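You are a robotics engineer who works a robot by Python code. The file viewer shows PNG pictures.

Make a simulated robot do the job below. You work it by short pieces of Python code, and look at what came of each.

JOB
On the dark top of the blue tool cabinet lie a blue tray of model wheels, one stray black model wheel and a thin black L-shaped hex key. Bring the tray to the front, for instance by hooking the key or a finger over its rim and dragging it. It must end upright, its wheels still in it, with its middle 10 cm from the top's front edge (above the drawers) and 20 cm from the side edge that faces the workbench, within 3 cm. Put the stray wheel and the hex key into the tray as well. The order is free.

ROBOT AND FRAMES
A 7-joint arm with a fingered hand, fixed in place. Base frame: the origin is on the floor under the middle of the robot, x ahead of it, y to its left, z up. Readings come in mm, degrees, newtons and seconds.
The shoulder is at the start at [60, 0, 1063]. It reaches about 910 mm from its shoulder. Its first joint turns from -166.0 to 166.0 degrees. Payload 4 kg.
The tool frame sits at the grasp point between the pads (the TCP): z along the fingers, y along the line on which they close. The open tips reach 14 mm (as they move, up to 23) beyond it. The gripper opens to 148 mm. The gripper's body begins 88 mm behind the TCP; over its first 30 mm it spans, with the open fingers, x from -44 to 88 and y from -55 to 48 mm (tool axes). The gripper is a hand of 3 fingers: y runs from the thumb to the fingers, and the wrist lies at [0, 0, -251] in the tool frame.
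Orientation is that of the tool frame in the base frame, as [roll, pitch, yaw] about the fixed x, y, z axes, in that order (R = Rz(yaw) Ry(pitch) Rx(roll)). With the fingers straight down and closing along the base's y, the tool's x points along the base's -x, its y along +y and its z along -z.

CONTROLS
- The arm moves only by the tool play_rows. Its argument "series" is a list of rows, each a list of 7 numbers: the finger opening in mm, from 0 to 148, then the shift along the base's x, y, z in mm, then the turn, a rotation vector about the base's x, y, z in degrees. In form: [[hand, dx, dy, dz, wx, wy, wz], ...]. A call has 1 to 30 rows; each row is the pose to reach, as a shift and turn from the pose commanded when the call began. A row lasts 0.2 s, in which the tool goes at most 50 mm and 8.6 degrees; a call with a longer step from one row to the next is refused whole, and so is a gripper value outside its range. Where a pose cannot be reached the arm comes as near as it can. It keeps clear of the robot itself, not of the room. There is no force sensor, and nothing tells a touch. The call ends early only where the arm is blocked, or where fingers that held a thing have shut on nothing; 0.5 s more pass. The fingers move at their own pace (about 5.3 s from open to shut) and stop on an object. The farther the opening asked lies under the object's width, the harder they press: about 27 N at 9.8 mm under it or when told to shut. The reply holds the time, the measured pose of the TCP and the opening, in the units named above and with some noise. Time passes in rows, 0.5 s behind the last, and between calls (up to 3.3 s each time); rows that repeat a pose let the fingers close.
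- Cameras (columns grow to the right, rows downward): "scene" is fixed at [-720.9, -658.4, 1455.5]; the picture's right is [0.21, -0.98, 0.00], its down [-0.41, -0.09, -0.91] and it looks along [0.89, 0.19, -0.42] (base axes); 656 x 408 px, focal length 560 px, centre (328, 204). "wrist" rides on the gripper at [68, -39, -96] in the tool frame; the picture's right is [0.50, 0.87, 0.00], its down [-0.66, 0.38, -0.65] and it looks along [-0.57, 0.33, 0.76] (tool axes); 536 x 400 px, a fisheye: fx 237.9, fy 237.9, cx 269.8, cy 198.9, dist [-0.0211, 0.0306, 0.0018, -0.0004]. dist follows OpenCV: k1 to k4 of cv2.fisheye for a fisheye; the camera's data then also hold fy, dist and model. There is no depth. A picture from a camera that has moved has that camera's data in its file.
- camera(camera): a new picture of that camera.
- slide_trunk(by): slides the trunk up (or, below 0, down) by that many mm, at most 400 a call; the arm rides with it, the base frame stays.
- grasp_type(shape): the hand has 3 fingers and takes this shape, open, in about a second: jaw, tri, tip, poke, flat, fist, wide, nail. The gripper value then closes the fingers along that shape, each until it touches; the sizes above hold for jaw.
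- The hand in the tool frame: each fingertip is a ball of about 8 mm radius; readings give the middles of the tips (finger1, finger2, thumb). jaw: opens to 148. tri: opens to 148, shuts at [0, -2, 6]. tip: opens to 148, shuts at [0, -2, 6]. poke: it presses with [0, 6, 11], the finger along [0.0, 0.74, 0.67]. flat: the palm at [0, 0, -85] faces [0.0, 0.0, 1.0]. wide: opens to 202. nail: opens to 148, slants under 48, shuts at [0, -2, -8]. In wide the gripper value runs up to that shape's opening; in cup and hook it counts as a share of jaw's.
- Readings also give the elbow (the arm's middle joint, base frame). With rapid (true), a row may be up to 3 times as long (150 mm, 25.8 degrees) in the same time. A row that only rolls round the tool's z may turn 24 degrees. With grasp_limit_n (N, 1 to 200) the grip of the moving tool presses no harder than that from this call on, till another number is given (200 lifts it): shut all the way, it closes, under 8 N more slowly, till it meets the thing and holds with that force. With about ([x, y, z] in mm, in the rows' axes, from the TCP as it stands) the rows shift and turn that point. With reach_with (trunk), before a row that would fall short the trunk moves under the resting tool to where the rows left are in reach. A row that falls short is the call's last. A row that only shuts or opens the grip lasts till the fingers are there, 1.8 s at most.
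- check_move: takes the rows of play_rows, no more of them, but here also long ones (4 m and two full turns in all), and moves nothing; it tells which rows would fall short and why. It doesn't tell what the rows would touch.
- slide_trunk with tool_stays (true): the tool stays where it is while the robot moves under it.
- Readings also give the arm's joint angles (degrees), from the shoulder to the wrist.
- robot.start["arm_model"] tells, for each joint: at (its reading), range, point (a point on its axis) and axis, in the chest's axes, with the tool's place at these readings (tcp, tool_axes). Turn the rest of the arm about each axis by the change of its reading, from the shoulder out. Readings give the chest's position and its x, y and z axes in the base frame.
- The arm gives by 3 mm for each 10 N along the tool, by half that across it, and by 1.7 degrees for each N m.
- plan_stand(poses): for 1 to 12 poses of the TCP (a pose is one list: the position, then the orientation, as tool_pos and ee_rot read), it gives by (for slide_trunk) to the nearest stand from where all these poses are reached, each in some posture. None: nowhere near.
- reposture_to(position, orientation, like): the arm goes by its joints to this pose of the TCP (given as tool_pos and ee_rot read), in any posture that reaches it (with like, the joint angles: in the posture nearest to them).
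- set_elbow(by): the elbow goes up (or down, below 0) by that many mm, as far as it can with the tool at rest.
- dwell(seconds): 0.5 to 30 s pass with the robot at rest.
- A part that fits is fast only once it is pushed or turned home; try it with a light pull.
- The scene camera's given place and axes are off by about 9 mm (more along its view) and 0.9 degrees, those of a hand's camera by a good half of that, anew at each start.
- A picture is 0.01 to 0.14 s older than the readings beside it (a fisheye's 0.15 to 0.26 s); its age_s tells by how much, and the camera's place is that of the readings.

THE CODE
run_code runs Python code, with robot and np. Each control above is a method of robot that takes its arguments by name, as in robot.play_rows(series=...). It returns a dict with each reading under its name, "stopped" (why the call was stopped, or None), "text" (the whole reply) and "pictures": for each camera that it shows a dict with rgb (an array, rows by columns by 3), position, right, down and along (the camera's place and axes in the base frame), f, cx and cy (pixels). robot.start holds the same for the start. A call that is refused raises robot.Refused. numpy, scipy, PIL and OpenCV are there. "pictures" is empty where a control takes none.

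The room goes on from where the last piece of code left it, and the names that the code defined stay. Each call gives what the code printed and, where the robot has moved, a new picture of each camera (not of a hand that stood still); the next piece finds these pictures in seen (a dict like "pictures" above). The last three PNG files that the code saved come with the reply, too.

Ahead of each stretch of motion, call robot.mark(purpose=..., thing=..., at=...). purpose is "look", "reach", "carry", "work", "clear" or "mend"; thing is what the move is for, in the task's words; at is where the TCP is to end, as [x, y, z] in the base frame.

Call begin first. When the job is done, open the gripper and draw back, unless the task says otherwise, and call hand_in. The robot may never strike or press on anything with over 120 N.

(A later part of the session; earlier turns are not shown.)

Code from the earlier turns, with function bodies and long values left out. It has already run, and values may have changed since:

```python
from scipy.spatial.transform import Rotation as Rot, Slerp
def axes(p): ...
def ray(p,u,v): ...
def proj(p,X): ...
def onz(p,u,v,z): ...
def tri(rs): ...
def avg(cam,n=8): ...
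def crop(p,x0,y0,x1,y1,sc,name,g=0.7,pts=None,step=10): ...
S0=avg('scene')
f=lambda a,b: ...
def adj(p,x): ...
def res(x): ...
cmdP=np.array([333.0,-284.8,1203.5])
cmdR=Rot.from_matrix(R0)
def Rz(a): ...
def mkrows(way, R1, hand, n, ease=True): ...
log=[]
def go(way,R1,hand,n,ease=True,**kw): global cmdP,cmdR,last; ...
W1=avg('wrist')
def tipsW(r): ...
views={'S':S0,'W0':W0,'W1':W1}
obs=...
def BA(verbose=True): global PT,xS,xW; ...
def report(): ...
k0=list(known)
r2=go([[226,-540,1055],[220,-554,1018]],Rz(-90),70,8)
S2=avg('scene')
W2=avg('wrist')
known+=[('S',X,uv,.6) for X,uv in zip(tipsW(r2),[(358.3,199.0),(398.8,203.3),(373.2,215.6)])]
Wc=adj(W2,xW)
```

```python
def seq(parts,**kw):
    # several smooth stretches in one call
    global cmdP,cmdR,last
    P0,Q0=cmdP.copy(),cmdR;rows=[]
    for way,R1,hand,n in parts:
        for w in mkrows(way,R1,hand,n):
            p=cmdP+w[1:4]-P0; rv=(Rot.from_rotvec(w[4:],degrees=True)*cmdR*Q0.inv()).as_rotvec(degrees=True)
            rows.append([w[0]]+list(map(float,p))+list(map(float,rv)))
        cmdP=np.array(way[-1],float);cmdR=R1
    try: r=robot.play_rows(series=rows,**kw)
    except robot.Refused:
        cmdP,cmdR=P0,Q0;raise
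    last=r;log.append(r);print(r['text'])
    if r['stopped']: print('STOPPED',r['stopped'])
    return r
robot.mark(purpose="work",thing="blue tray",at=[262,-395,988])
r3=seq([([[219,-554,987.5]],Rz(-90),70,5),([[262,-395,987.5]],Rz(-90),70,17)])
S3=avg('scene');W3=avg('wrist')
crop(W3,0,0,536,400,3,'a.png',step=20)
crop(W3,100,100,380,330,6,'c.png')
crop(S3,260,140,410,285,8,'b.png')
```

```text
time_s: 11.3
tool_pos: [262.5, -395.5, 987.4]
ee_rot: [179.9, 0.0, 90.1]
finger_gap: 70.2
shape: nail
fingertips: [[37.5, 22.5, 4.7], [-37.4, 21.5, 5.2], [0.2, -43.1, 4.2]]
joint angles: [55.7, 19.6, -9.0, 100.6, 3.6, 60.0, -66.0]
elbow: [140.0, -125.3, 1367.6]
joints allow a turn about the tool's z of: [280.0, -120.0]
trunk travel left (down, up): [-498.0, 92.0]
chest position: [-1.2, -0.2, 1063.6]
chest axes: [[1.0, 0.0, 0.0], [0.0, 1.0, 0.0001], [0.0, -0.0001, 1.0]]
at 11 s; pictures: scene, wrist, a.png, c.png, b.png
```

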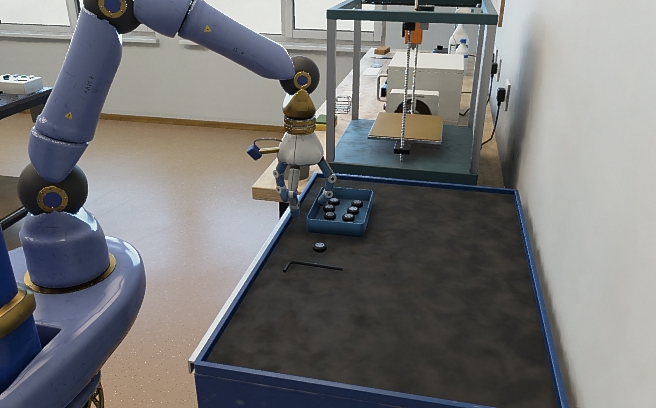

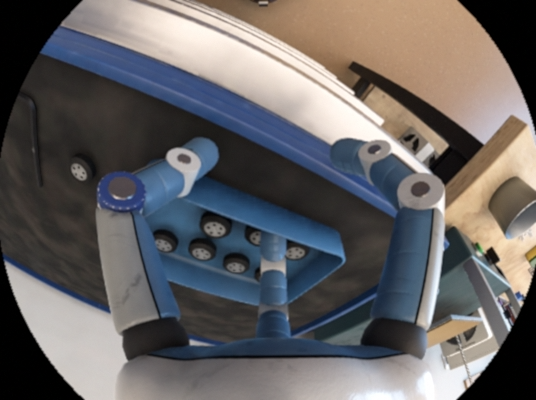

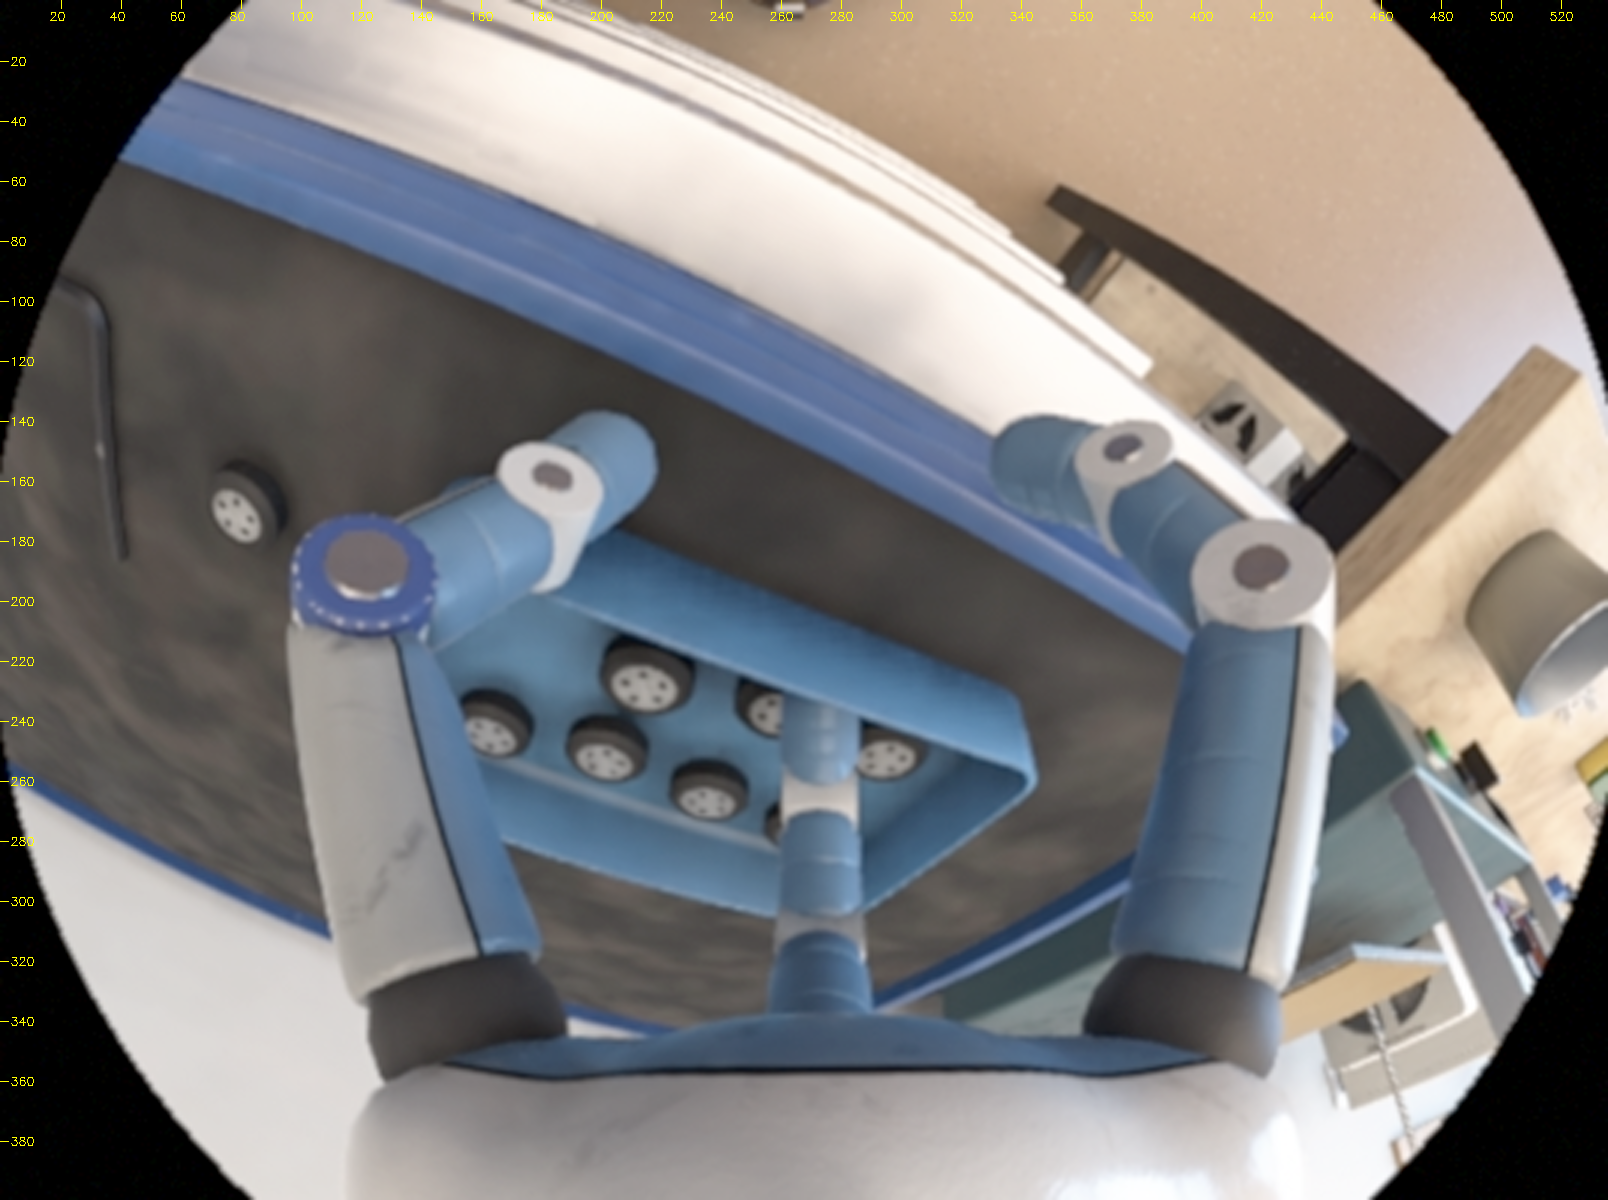

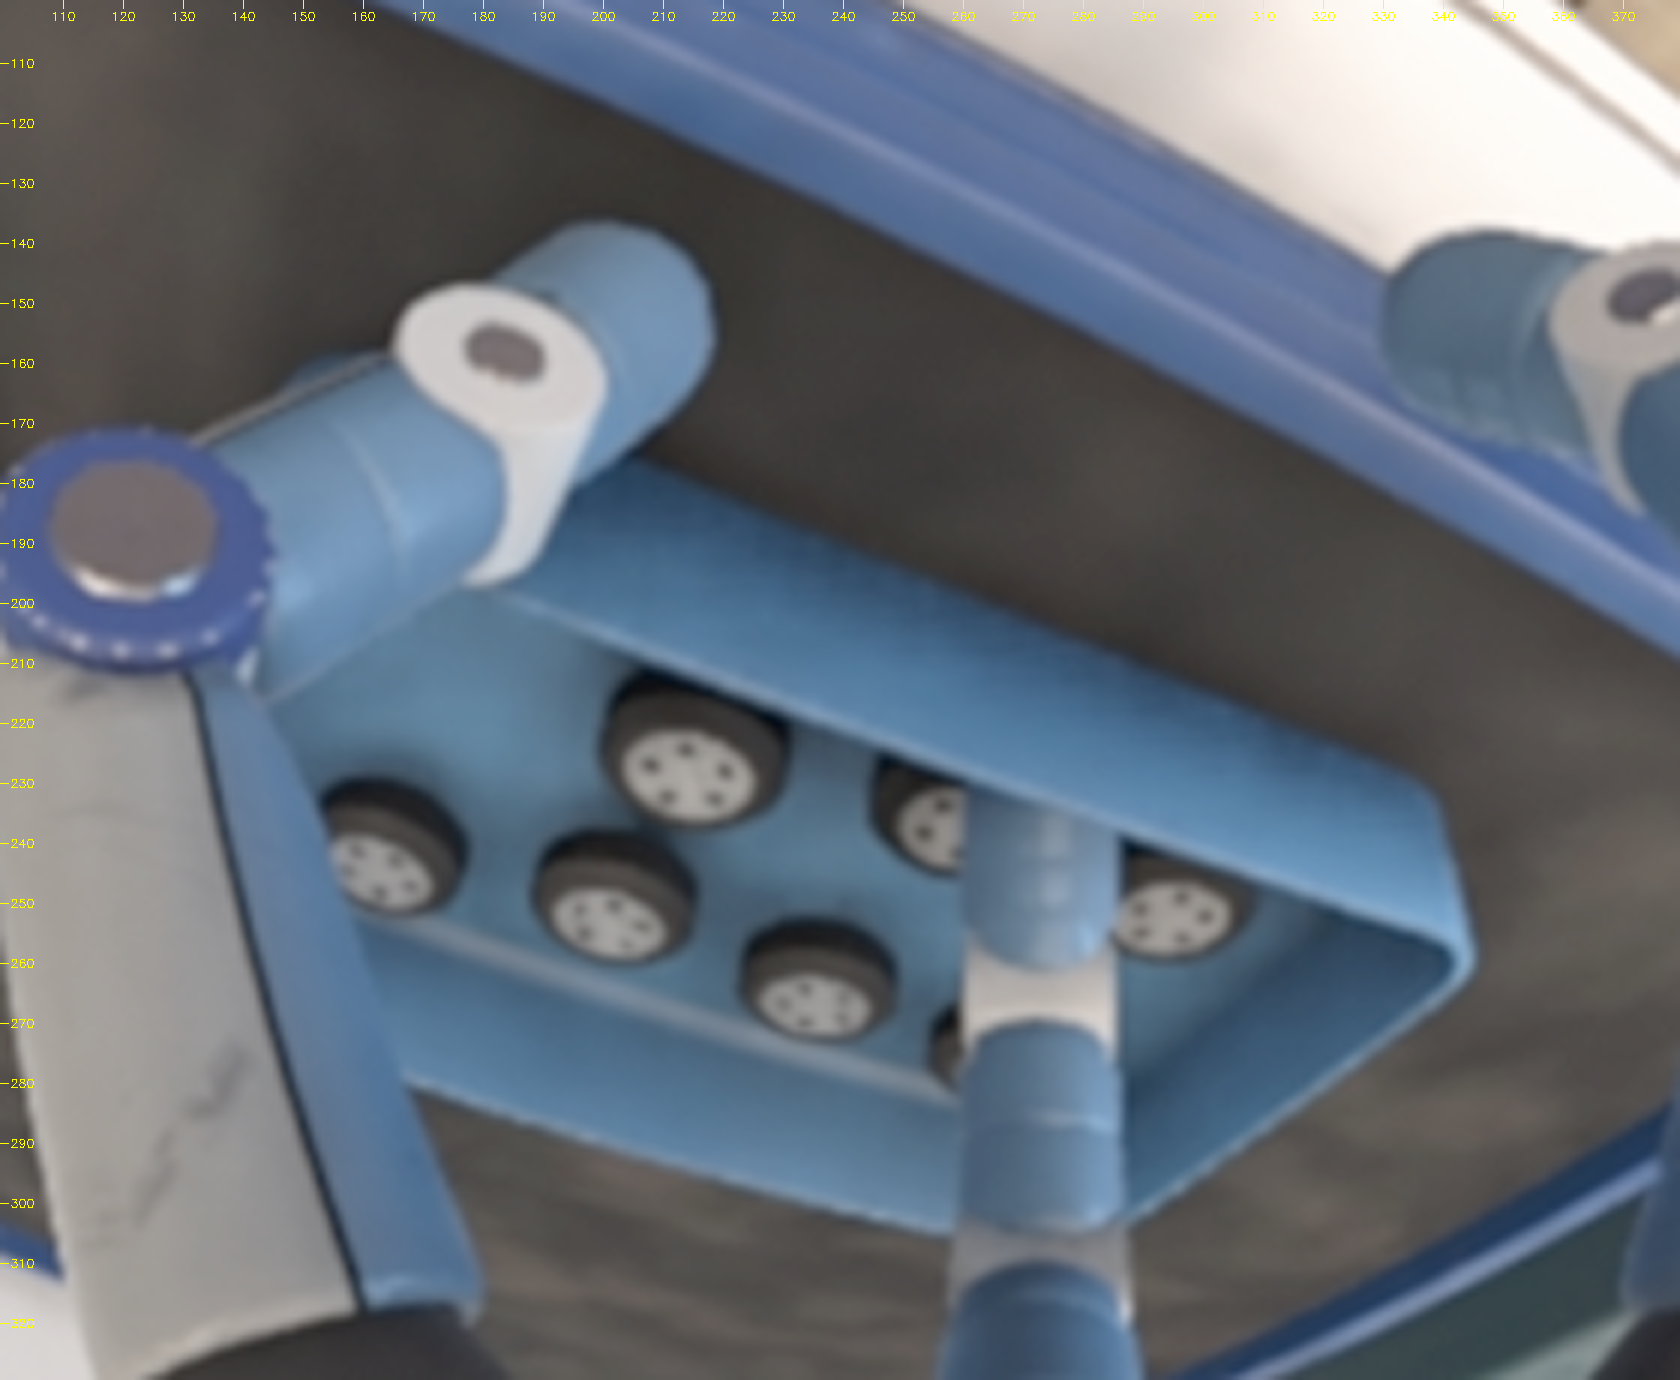

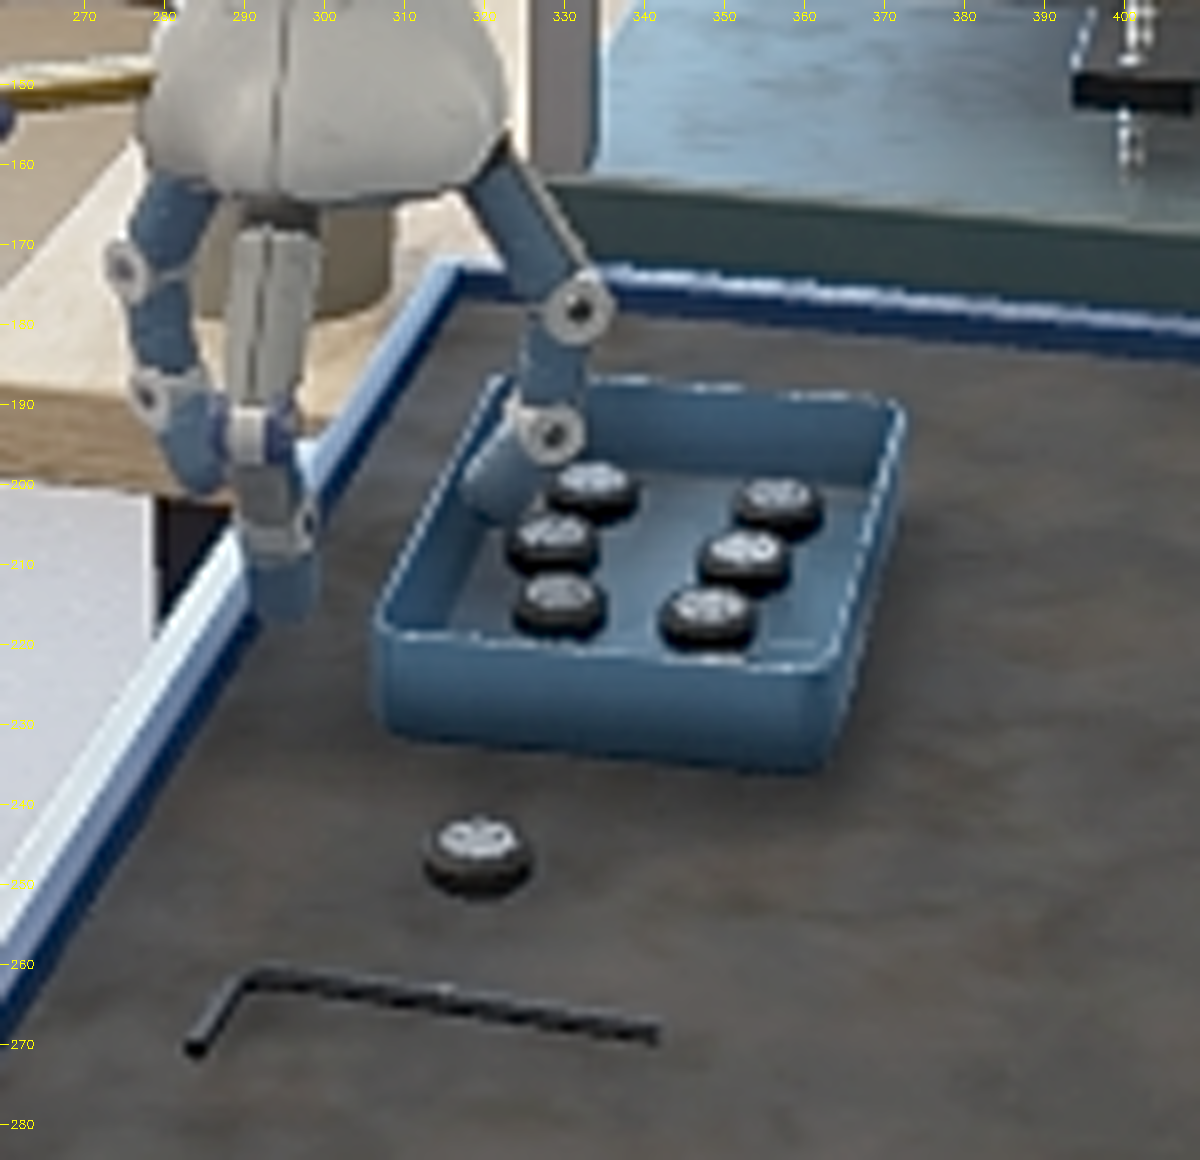

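```python
views['W3']=W3
obs['wheel']['W3']=(78.6,171.7);obs['kend']['W3']=(40.8,186.5)
obs['b_top']['W3']=(526.5,124);obs['b_bot']['W3']=(511.5,114.3);obs['p_bot']['W3']=(454,225.5);obs['p_top']['W3']=(472.3,255);
obs['kdot']={'S':(315.3,263.2),'W1':(118.4,42.3),'W3':(33,149.3)}
obs['F1']={'S':(333.2,199),'W3':(294.7,252.6)};obs['F3']={'S':(329.2,213.3),'W3':(214.2,228.8)}
obs['R2']={'S':(352.6,207.6),'W3':(235.3,267)};obs['R3']={'S':(348,215),'W3':(201,253.3)}
BA(False)
Sc=adj(S0,xS);Wc=adj(W3,xW)
c=[onz(Sc,*uv,990.5) for uv in [(321.5,185.8),(373.5,189.7),(363,223.3),(305.8,218.3)]];print(c,np.mean(c,0))
print([onz(Wc,*uv,990.5) for uv in [(200,205),(330,252),(170,280),(250,303.5),(315,283)]])
print('front',[onz(Wc,*uv,967) for uv in [(220,112),(300,155),(220,125.5),(300,166)]])
print('key',onz(Sc,284,270.3,961.5),onz(Sc,290.5,261,961.5),onz(Sc,342,268.5,961.5))
crop(W3,0,70,120,210,9,'a.png')
```

```text
[2.69, -4.48, 0.91, -0.57, 0.13, -0.4] [-1.19, -0.58, -7.21, -0.33, -0.26, -0.18] 52.5141890478082
cin_top [ 465.3 -382.2  965.2] [1.7 0.9 1.6] {'S': [-0.0, 0.5], 'W0': [0.2, -0.1], 'W1': [-0.0, -1.2], 'W2': [0.4, 2.2]}
cin_bot [ 463.8 -382.9  955.6] [3.1 1.2 2.4] {'S': [0.5, 0.8], 'W1': [-0.1, -1.7], 'W2': [1.0, 1.2]}
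b_top [ 554.6 -185.1  876.1] [3.2 1.7 2.7] {'S': [-0.4, 0.0], 'W0': [-0.4, 0.2], 'W1': [-0.0, -0.5], 'W3': [-0.3, 0.4]}
b_bot [ 555.4 -184.8  842. ] [3.5 1.7 3.1] {'S': [0.2, -0.3], 'W0': [0.0, 0.5], 'W1': [0.5, -0.7], 'W3': [-1.1, 0.0]}
p_bot [ 585.4 -375.8  892.8] [3.6 1.4 3.1] {'W0': [-0.1, 0.1], 'W1': [1.2, -0.3], 'W3': [-1.0, 0.0]}
p_top [ 582.3 -375.   953.3] [2.8 1.1 1.9] {'S': [-0.1, -0.4], 'W0': [-0.1, 0.5], 'W1': [0.5, -0.6], 'W3': [-1.8, -0.1]}
handle [ 424.2 -340.   926. ] [1.7 0.9 2. ] {'S': [0.4, 0.0], 'W0': [-0.1, -0.1], 'W1': [0.3, -0.4]}
wheel [ 131.4 -464.3  970.4] [0.8 0.7 0.9] {'S': [-0.1, -0.3], 'W1': [-0.3, 0.5], 'W3': [0.1, -0.4]}
f1 [ 276.5 -604.4  974.5] [1.  0.9 1.2] {'S': [0.0, 0.2], 'W1': [-0.6, -0.2], 'W2': [0.5, 0.3]}
f2 [ 243.  -600.6  974.3] [0.9 0.9 1.2] {'S': [-0.2, 0.4], 'W1': [-0.8, 0.2], 'W2': [0.5, 0.2]}
r1 [ 277.  -653.5  974.6] [1.3 1.1 1.3] {'S': [-0.1, 0.2], 'W1': [0.0, 0.3]}
r2 [ 243.1 -649.2  974.6] [0.9 1.1 1.2] {'S': [-0.3, 0.5], 'W1': [-0.2, 0.5], 'W2': [0.2, 0.2]}
r3 [ 209.7 -645.1  974.6] [0.8 1.  1.1] {'S': [-0.1, 0.2], 'W1': [-0.3, 0.1], 'W2': [0.2, 0.1]}
kend [  73.3 -518.6  962.8] [0.8 0.8 0.9] {'S': [1.0, -0.3], 'W1': [0.0, 1.5], 'W2': [-0.1, -1.0], 'W3': [0.2, -0.8]}
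f3 [ 209.1 -608.5  975. ] [0.8 0.9 1.1] {'S': [-0.1, 0.1], 'W2': [-0.0, 0.2]}
rin_top [ 464.3 -824.   967.2] [2.7 1.9 1.9] {'S': [-0.1, 0.4], 'W2': [0.2, 0.7]}
kdot [  74.5 -470.3  965.7] [0.9 0.8 0.9] {'S': [-0.2, -0.1], 'W1': [-0.2, 0.6], 'W3': [0.1, -0.3]}
F1 [ 317.3 -451.5  974.9] [1.1 1.  1.1] {'S': [0.2, -0.3], 'W3': [-0.1, -0.3]}
F3 [ 249.5 -457.5  974.8] [0.8 0.9 1. ] {'S': [0.2, -0.3], 'W3': [-0.0, -0.2]}
R2 [ 284.5 -497.7  974.8] [1. 1. 1.] {'S': [0.0, -0.0], 'W3': [-0.0, -0.0]}
R3 [ 250.6 -494.7  974.5] [0.9 1.  0.9] {'S': [0.1, -0.2], 'W3': [-0.0, -0.2]}
[array([ 342.1, -420.6,  990.5]), array([ 346.8, -530.5,  990.5]), array([ 190.3, -533.1,  990.5]), array([ 186.5, -426. ,  990.5])] [ 266.4 -477.6  990.5]
[array([ 230.6, -424.2,  990.5]), array([ 327. , -421.7,  990.5]), array([ 233.7, -533. ,  990.5]), array([ 317.3, -532.3,  990.5]), array([ 346.8, -464.1,  990.5])]
front [array([ 218.8, -376.4,  967. ]), array([ 272. , -377.9,  967. ]), array([ 222.2, -383.9,  967. ]), array([ 276.5, -384.5,  967. ])]
key [  47.1 -423.7  961.5] [  78.4 -426.2  961.5] [  74.3 -516.8  961.5]
at 11 s; pictures: a.png
```

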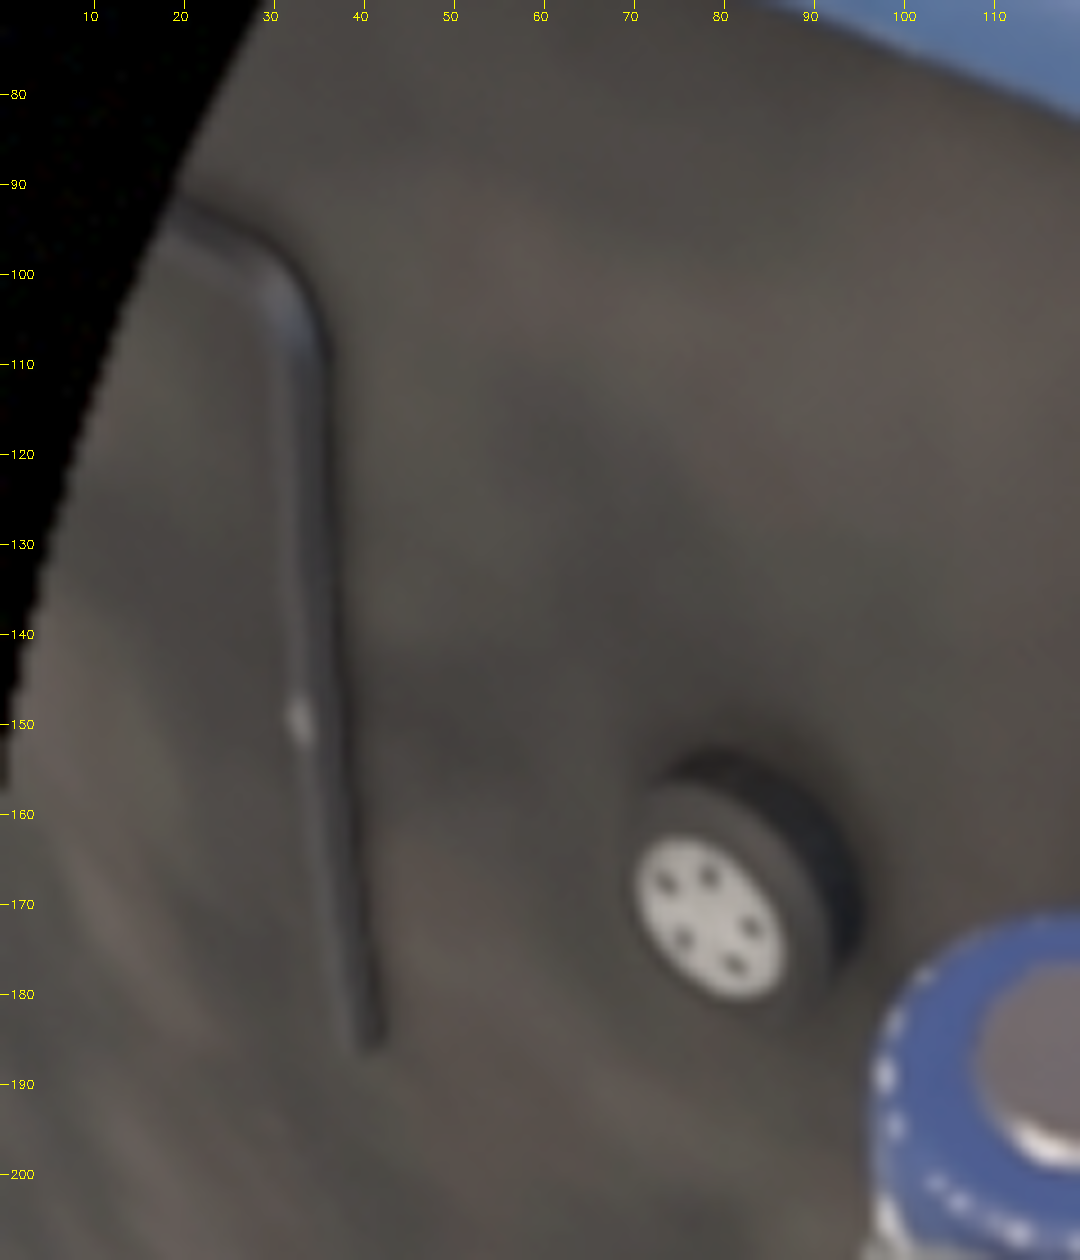

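```python
def play(way,R1,hands,n,**kw):
    global cmdP,cmdR,last
    rows=mkrows(way,R1,0,n)
    for w in rows: w[0]=float(hands(cmdP+w[1:4]) if callable(hands) else hands)
    r=robot.play_rows(series=rows,**kw)
    cmdP=np.array(way[-1],float);cmdR=R1;last=r;log.append(r);print(r['text'])
    if r['stopped']: print('STOPPED',r['stopped'])
    return r
robot.mark(purpose="reach",thing="stray wheel",at=[131,-464,962])
r4=play([[261,-399,997],[254,-401,1018],[200,-430,1026],[145,-459,1013],[131,-464,992]],Rz(-90),lambda p:70 if p[0]>256 else 40,15)
S4=avg('scene');W4=avg('wrist')
crop(W4,0,0,536,400,3,'a.png',step=20)
crop(W4,170,70,380,270,7,'c.png')
crop(S4,260,160,400,285,9,'b.png')
```

```text
time_s: 14.7
tool_pos: [130.7, -463.5, 990.8]
ee_rot: [179.9, 0.0, 90.1]
finger_gap: 38.2
shape: nail
fingertips: [[24.5, 14.2, -7.2], [-24.1, 14.0, -8.2], [0.2, -28.1, -8.2]]
joint angles: [70.7, 23.6, -13.9, 94.2, 6.3, 63.0, -86.4]
elbow: [108.1, -160.8, 1360.1]
joints allow a turn about the tool's z of: [300.0, -100.0]
trunk travel left (down, up): [-498.0, 92.0]
chest position: [-1.2, -0.1, 1063.6]
chest axes: [[1.0, 0.0, 0.0], [0.0, 1.0, 0.0], [0.0, 0.0, 1.0]]
at 15 s; pictures: scene, wrist, a.png, c.png, b.png
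```

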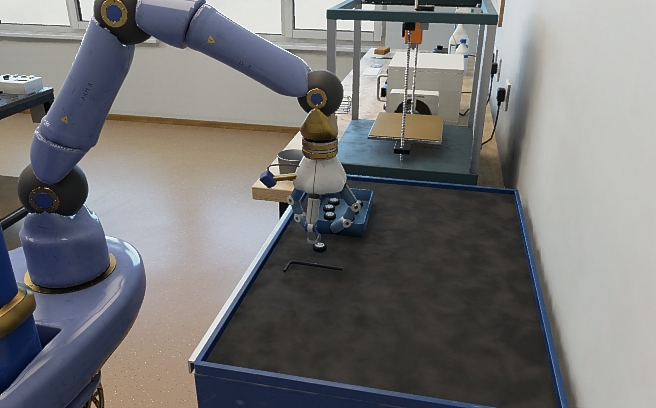

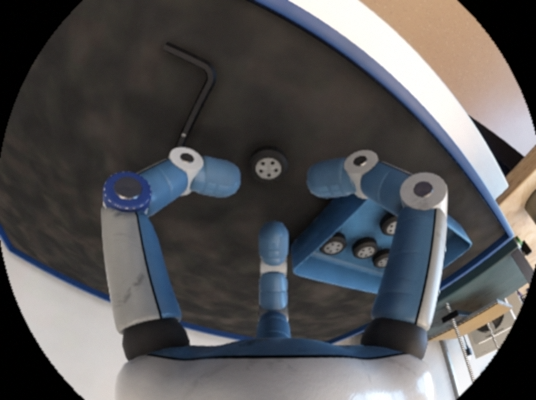

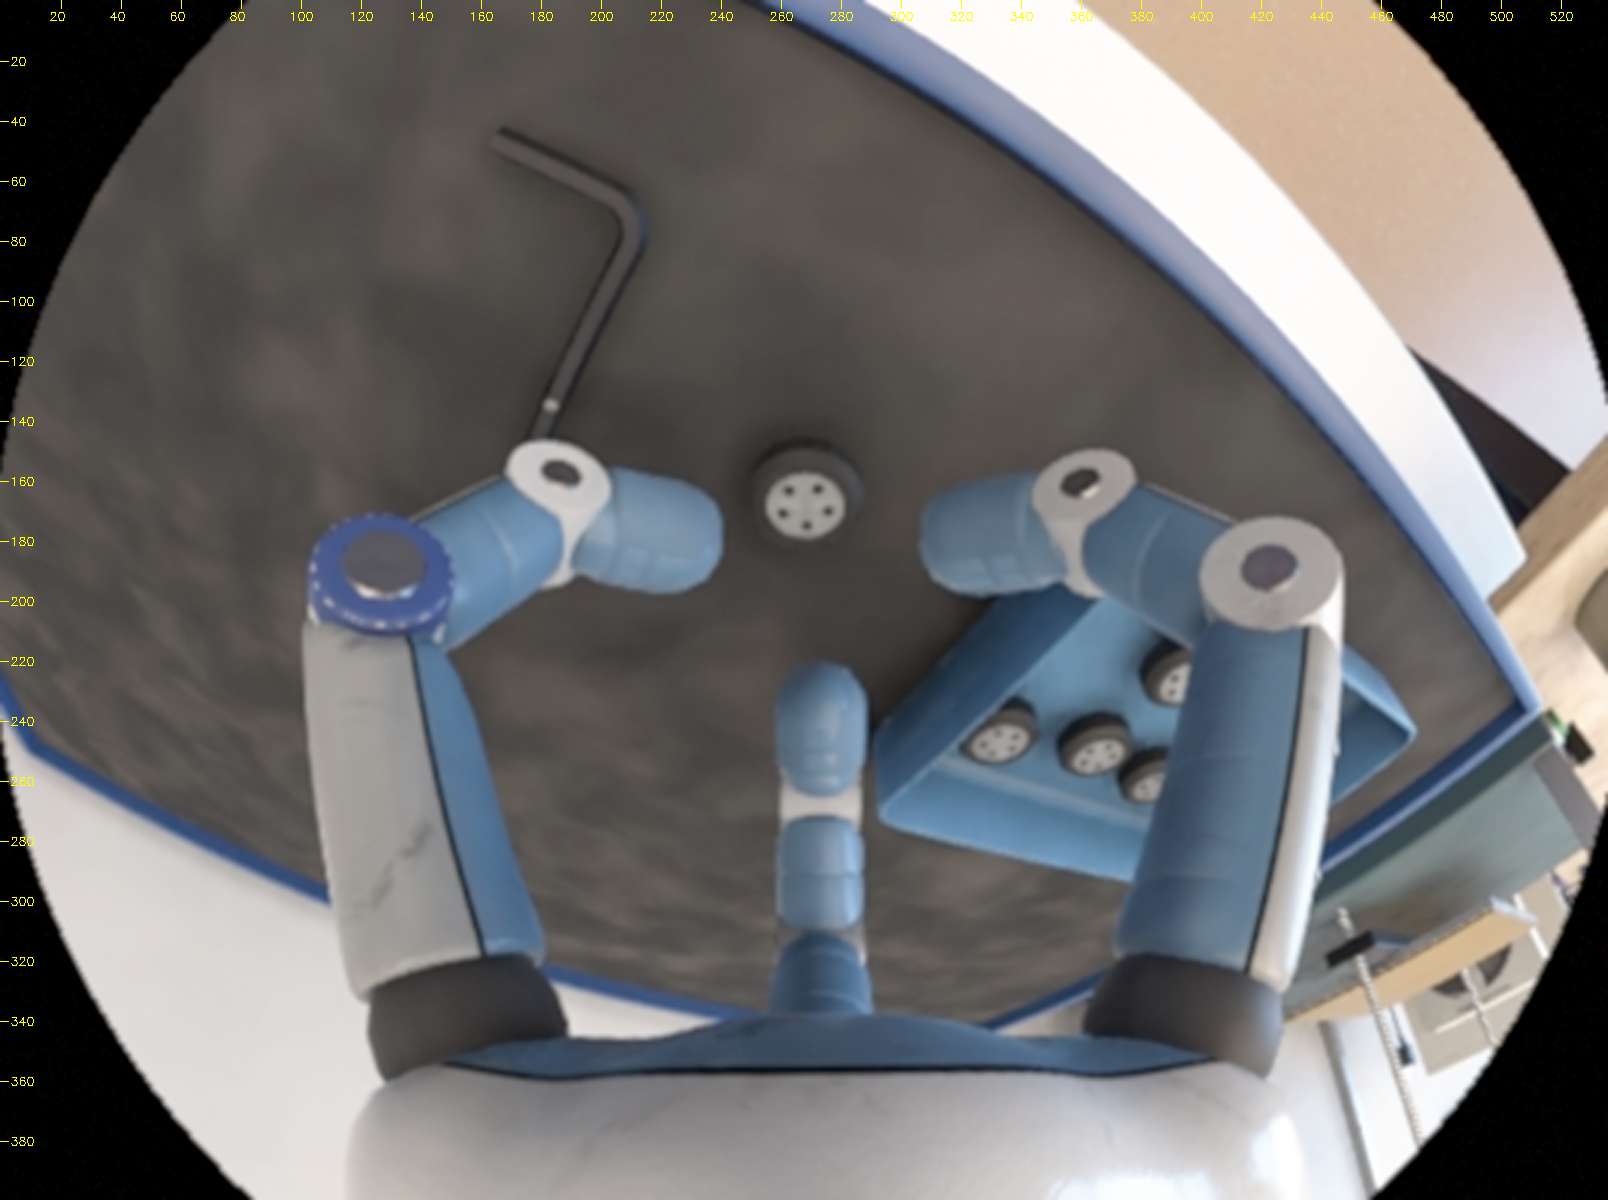

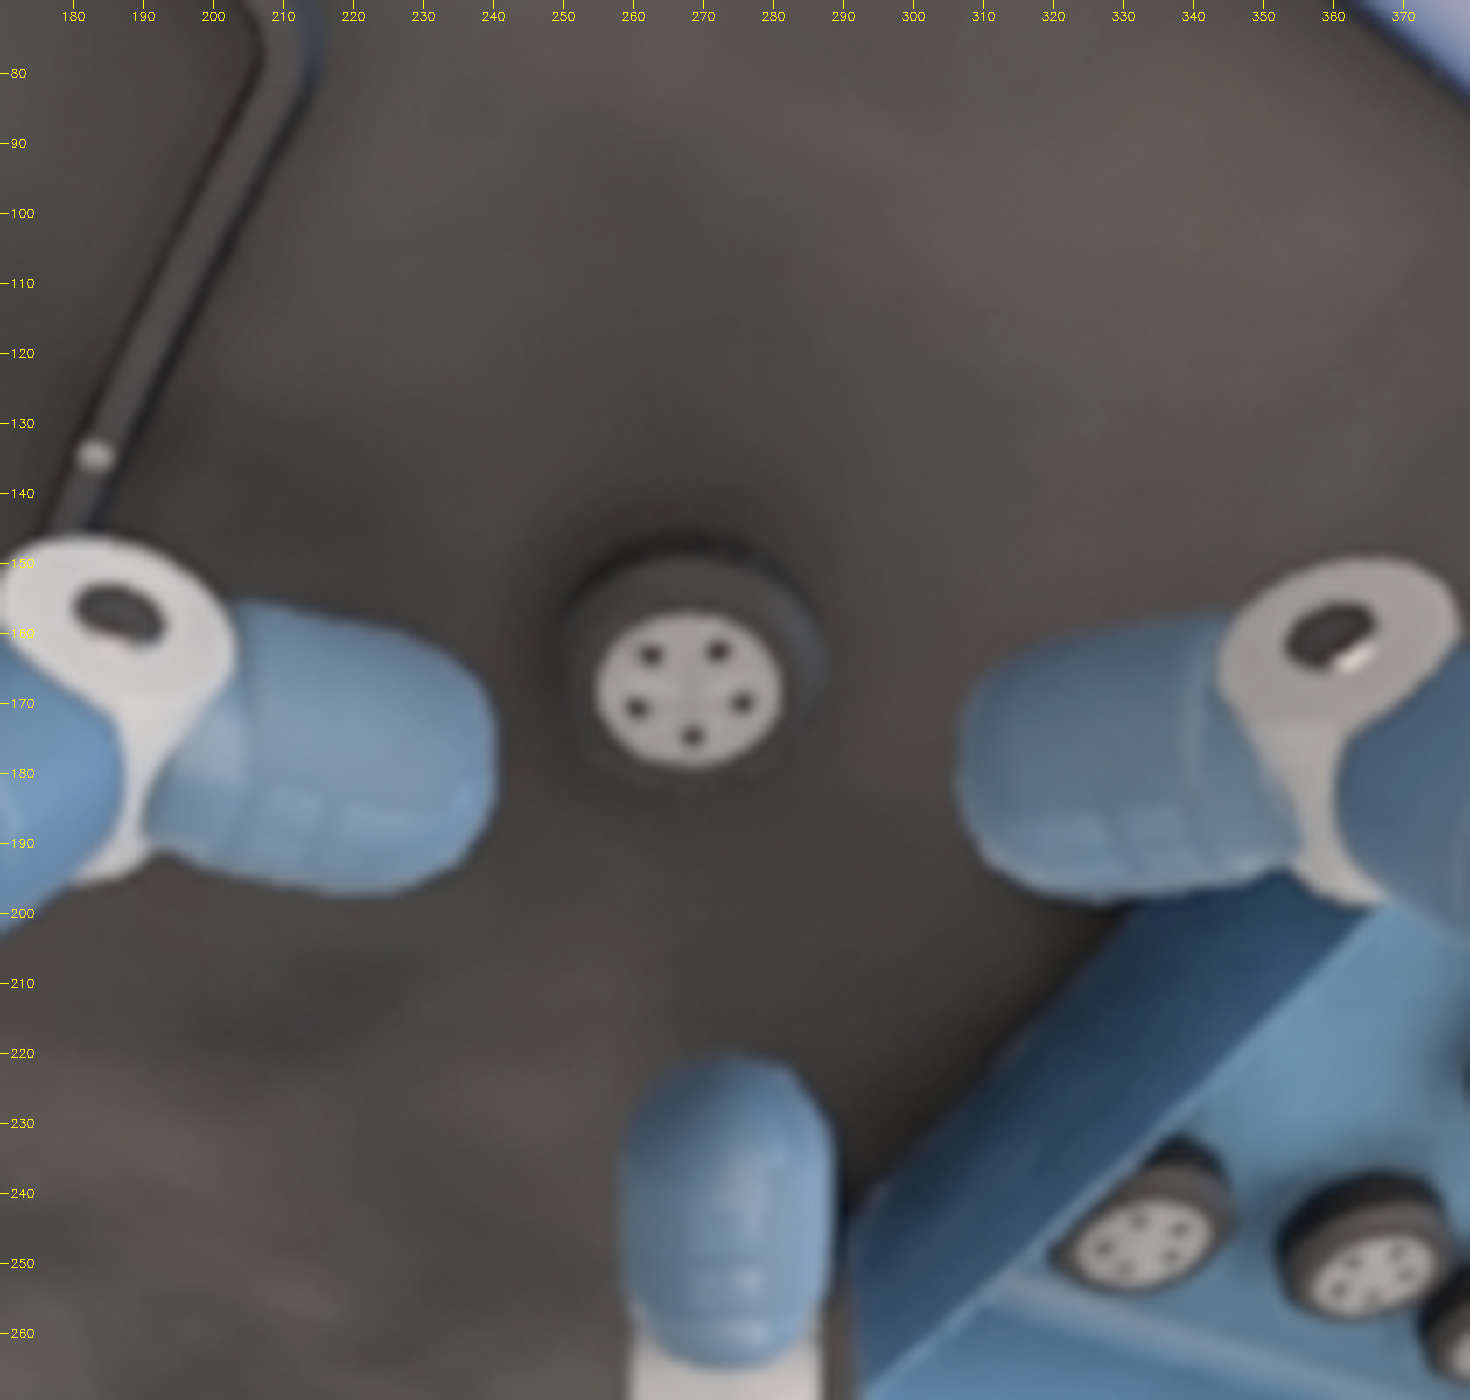

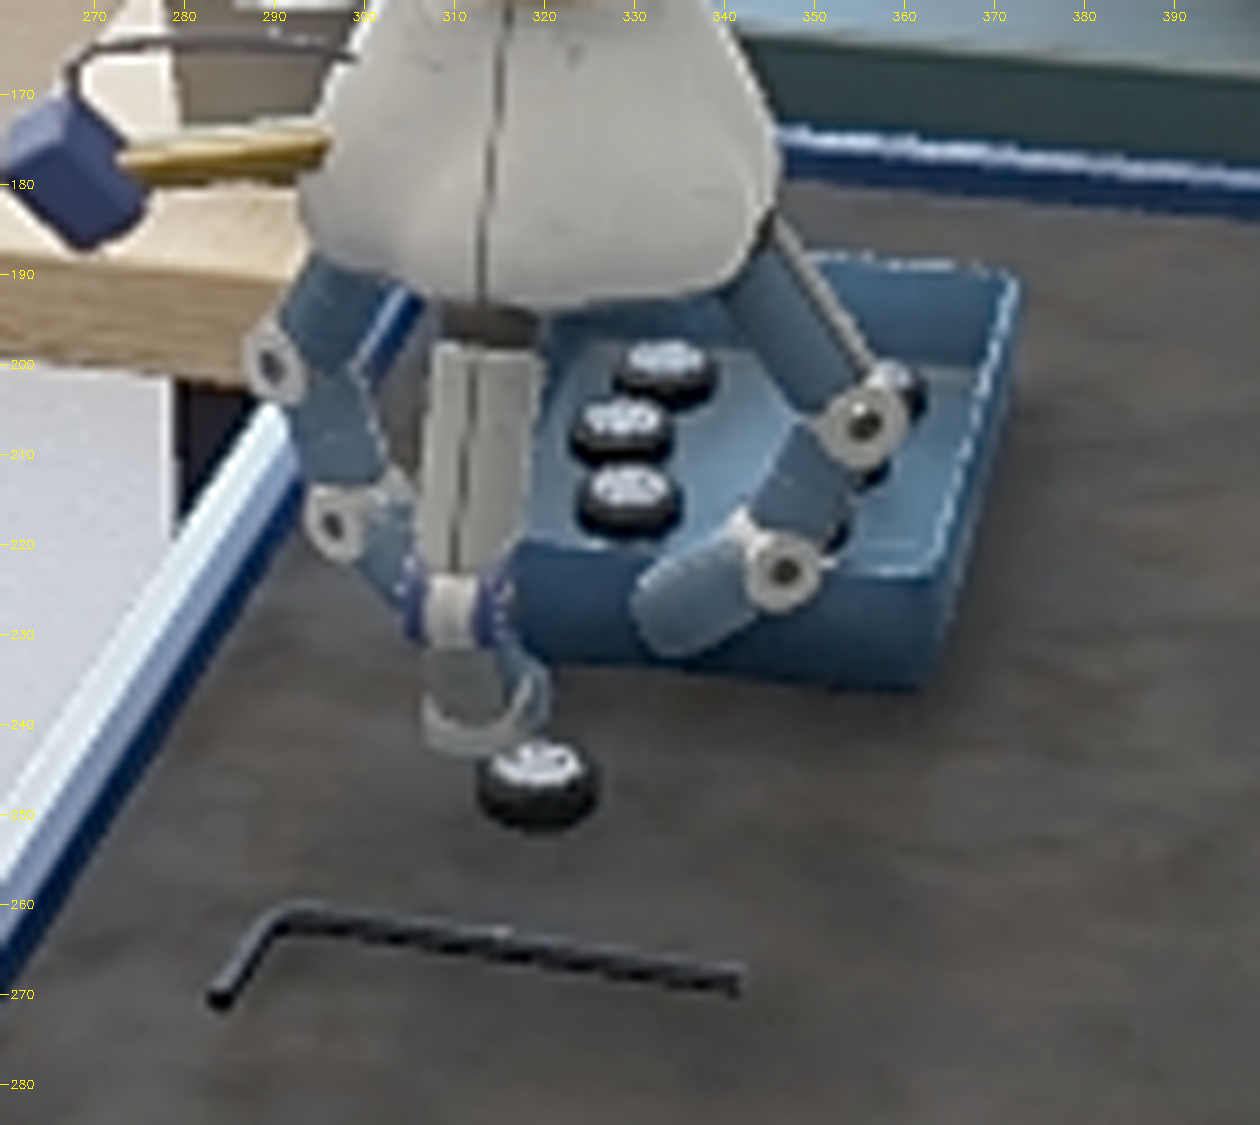

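```python
views['W4']=W4
obs['wheel']['W4']=(267.9,168.1);obs['kdot']['W4']=(183.2,134.6)
obs['R3']['W4']=(365.8,251.6)
obs['R4']={'W3':(163,244.8),'W4':(333,247.2)}
obs['kshort']={'S':(284,270.3),'W4':(165.3,45.7)}
# finger2 joints in the scene picture
BA(False)
Sc=adj(S0,xS);Wc=adj(W4,xW)
for z in (968,970,972): print(onz(Wc,267.9,168.1,z))
print('dia',np.linalg.norm(onz(Wc,248.8,164,965)-onz(Wc,287.8,164,965)))
print('key w',np.linalg.norm(onz(Wc,194,100,963)-onz(Wc,202.5,104.3,963)))
T=np.array(r4['tool_pos'])
for nm,uv in [('dist',(186.7,157.2)),('mid',(127.5,186))]:
    o,d=ray(Wc,*uv); X=o+d*((T[1]+9)-o[1])/d[1]; print(nm,X-T)
print('tray wall foot',[tri([ray(Wc,*uv),(np.array([188,-470,z]),np.array([0.035,-1,0])/1.0006)]) for uv in [(310,221.5)] for z in (957,959,961)])
print('rim',onz(Wc,330,237,990.5))
```

```text
[0.91, -2.03, -1.34, -0.46, 0.23, -0.48] [-0.68, -0.37, -7.85, -0.35, -0.39, -0.14] 63.05254816045539
cin_top [ 465.4 -382.6  965.6] [1.7 0.9 1.6] {'S': [-0.1, 0.4], 'W0': [0.2, -0.1], 'W1': [-0.1, -1.1], 'W2': [0.3, 2.2]}
cin_bot [ 464.2 -383.3  955.8] [3.  1.2 2.3] {'S': [0.5, 0.7], 'W1': [-0.1, -1.6], 'W2': [1.0, 1.2]}
b_top [ 555.4 -185.4  876. ] [3.2 1.6 2.6] {'S': [-0.4, 0.0], 'W0': [-0.4, 0.2], 'W1': [0.0, -0.5], 'W3': [-0.3, 0.5]}
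b_bot [ 556.2 -185.2  841.8] [3.4 1.7 3. ] {'S': [0.2, -0.3], 'W0': [0.1, 0.5], 'W1': [0.5, -0.7], 'W3': [-1.2, 0.1]}
p_bot [ 585.9 -376.4  892.9] [3.6 1.3 3.1] {'W0': [-0.1, 0.1], 'W1': [1.2, -0.3], 'W3': [-1.1, 0.0]}
p_top [ 582.7 -375.6  953.5] [2.8 1.1 1.8] {'S': [-0.1, -0.4], 'W0': [-0.0, 0.6], 'W1': [0.5, -0.5], 'W3': [-1.9, -0.1]}
handle [ 424.6 -340.3  926. ] [1.7 0.9 2. ] {'S': [0.3, 0.0], 'W0': [-0.1, -0.0], 'W1': [0.2, -0.4]}
wheel [ 129.7 -465.3  969.6] [0.7 0.6 0.8] {'S': [0.1, 0.2], 'W1': [-1.5, 1.0], 'W3': [-0.2, -1.0], 'W4': [1.1, 0.2]}
f1 [ 276.8 -604.9  974.4] [1.  0.9 1.2] {'S': [0.0, 0.1], 'W1': [-0.3, -0.2], 'W2': [0.3, 0.2]}
f2 [ 243.1 -601.2  974.1] [0.8 0.9 1.2] {'S': [-0.2, 0.4], 'W1': [-0.5, 0.2], 'W2': [0.3, 0.2]}
r1 [ 276.8 -654.2  974.7] [1.3 1.1 1.3] {'S': [-0.1, 0.2], 'W1': [0.0, 0.3]}
r2 [ 243.1 -649.9  974.6] [0.9 1.  1.2] {'S': [-0.3, 0.4], 'W1': [-0.0, 0.6], 'W2': [0.0, 0.1]}
r3 [ 209.6 -645.8  974.5] [0.8 1.  1.1] {'S': [-0.1, 0.1], 'W1': [-0.1, 0.2], 'W2': [0.1, 0.1]}
kend [  72.6 -518.5  962.6] [0.8 0.7 0.9] {'S': [0.7, -0.4], 'W1': [0.1, 1.4], 'W2': [-0.4, -0.8], 'W3': [0.5, -1.3]}
f3 [ 209.3 -609.1  974.7] [0.8 0.9 1.1] {'S': [-0.1, 0.1], 'W2': [-0.0, 0.1]}
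rin_top [ 464.7 -825.4  967.7] [2.6 1.8 1.9] {'S': [-0.1, 0.4], 'W2': [0.2, 0.8]}
kdot [  72.3 -471.1  965.4] [0.7 0.7 0.9] {'S': [-0.1, 0.2], 'W1': [-1.5, 1.2], 'W3': [-0.3, -0.5], 'W4': [1.0, -0.0]}
F1 [ 317.7 -451.9  974.9] [1.1 1.  1.1] {'S': [0.2, -0.5], 'W3': [-0.1, -0.4]}
F3 [ 249.5 -458.   974.7] [0.8 1.  1. ] {'S': [0.3, -0.4], 'W3': [-0.0, -0.4]}
R2 [ 284.6 -498.2  974.9] [0.9 1.  1. ] {'S': [0.1, -0.2], 'W3': [-0.0, -0.2]}
R3 [ 250.4 -495.7  974. ] [0.8 0.8 0.9] {'S': [0.4, 0.0], 'W3': [-0.3, -0.8], 'W4': [0.5, 0.5]}
R4 [ 216.9 -505.8  973.2] [0.8 1.1 1.1] {'W3': [0.0, -0.6], 'W4': [0.0, 0.6]}
kshort [  41.5 -424.6  963.8] [0.7 0.6 1.1] {'S': [-0.4, 0.1], 'W4': [0.0, 0.3]}
[ 129.6 -466.4  968. ]
[ 128.9 -465.2  970. ]
[ 128.3 -464.1  972. ]
dia 25.255634745933218
key w 5.781538718901499
dist [-48.1   9.   18.3]
mid [-62.6   9.   47.5]
tray wall foot [(array([ 189.6, -501.2,  957.4]), [0.6, 0.6]), (array([ 189.1, -500.2,  959. ]), [0.0, 0.0]), (array([ 188.6, -499.1,  960.7]), [0.5, 0.5])]
rim [ 188.1 -480.9  990.5]
at 15 s; pictures: none, as the robot has not moved
```

```python
robot.mark(purpose="reach",thing="stray wheel",at=[130,-466,961])
tgt=np.array([129.7,-465.7,961.0])
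rows=mkrows([tgt],Rz(-90),40,6)
rows+=[[0.0]+rows[-1][1:]]
r5=robot.play_rows(series=rows,grasp_limit_n=8);cmdP=tgt;log.append(r5);print(r5['text'])
S5=avg('scene');W5=avg('wrist')
crop(W5,170,100,380,300,6,'c.png')
crop(S5,260,180,400,285,9,'b.png')
```

```text
time_s: 17.4
tool_pos: [129.4, -464.7, 961.0]
ee_rot: [179.9, 0.0, 90.1]
finger_gap: 21.5
shape: nail
fingertips: [[15.8, 9.5, -8.3], [-15.0, 8.3, -8.4], [0.0, -20.5, -9.3]]
joint angles: [71.2, 26.0, -13.6, 96.6, 7.1, 58.4, -87.2]
elbow: [111.3, -169.6, 1349.0]
joints allow a turn about the tool's z of: [300.0, -140.0]
trunk travel left (down, up): [-498.0, 92.0]
chest position: [-1.2, -0.2, 1063.6]
chest axes: [[1.0, 0.0, 0.0], [0.0, 1.0, 0.0001], [0.0, -0.0001, 1.0]]
at 17 s; pictures: scene, wrist, c.png, b.png
```

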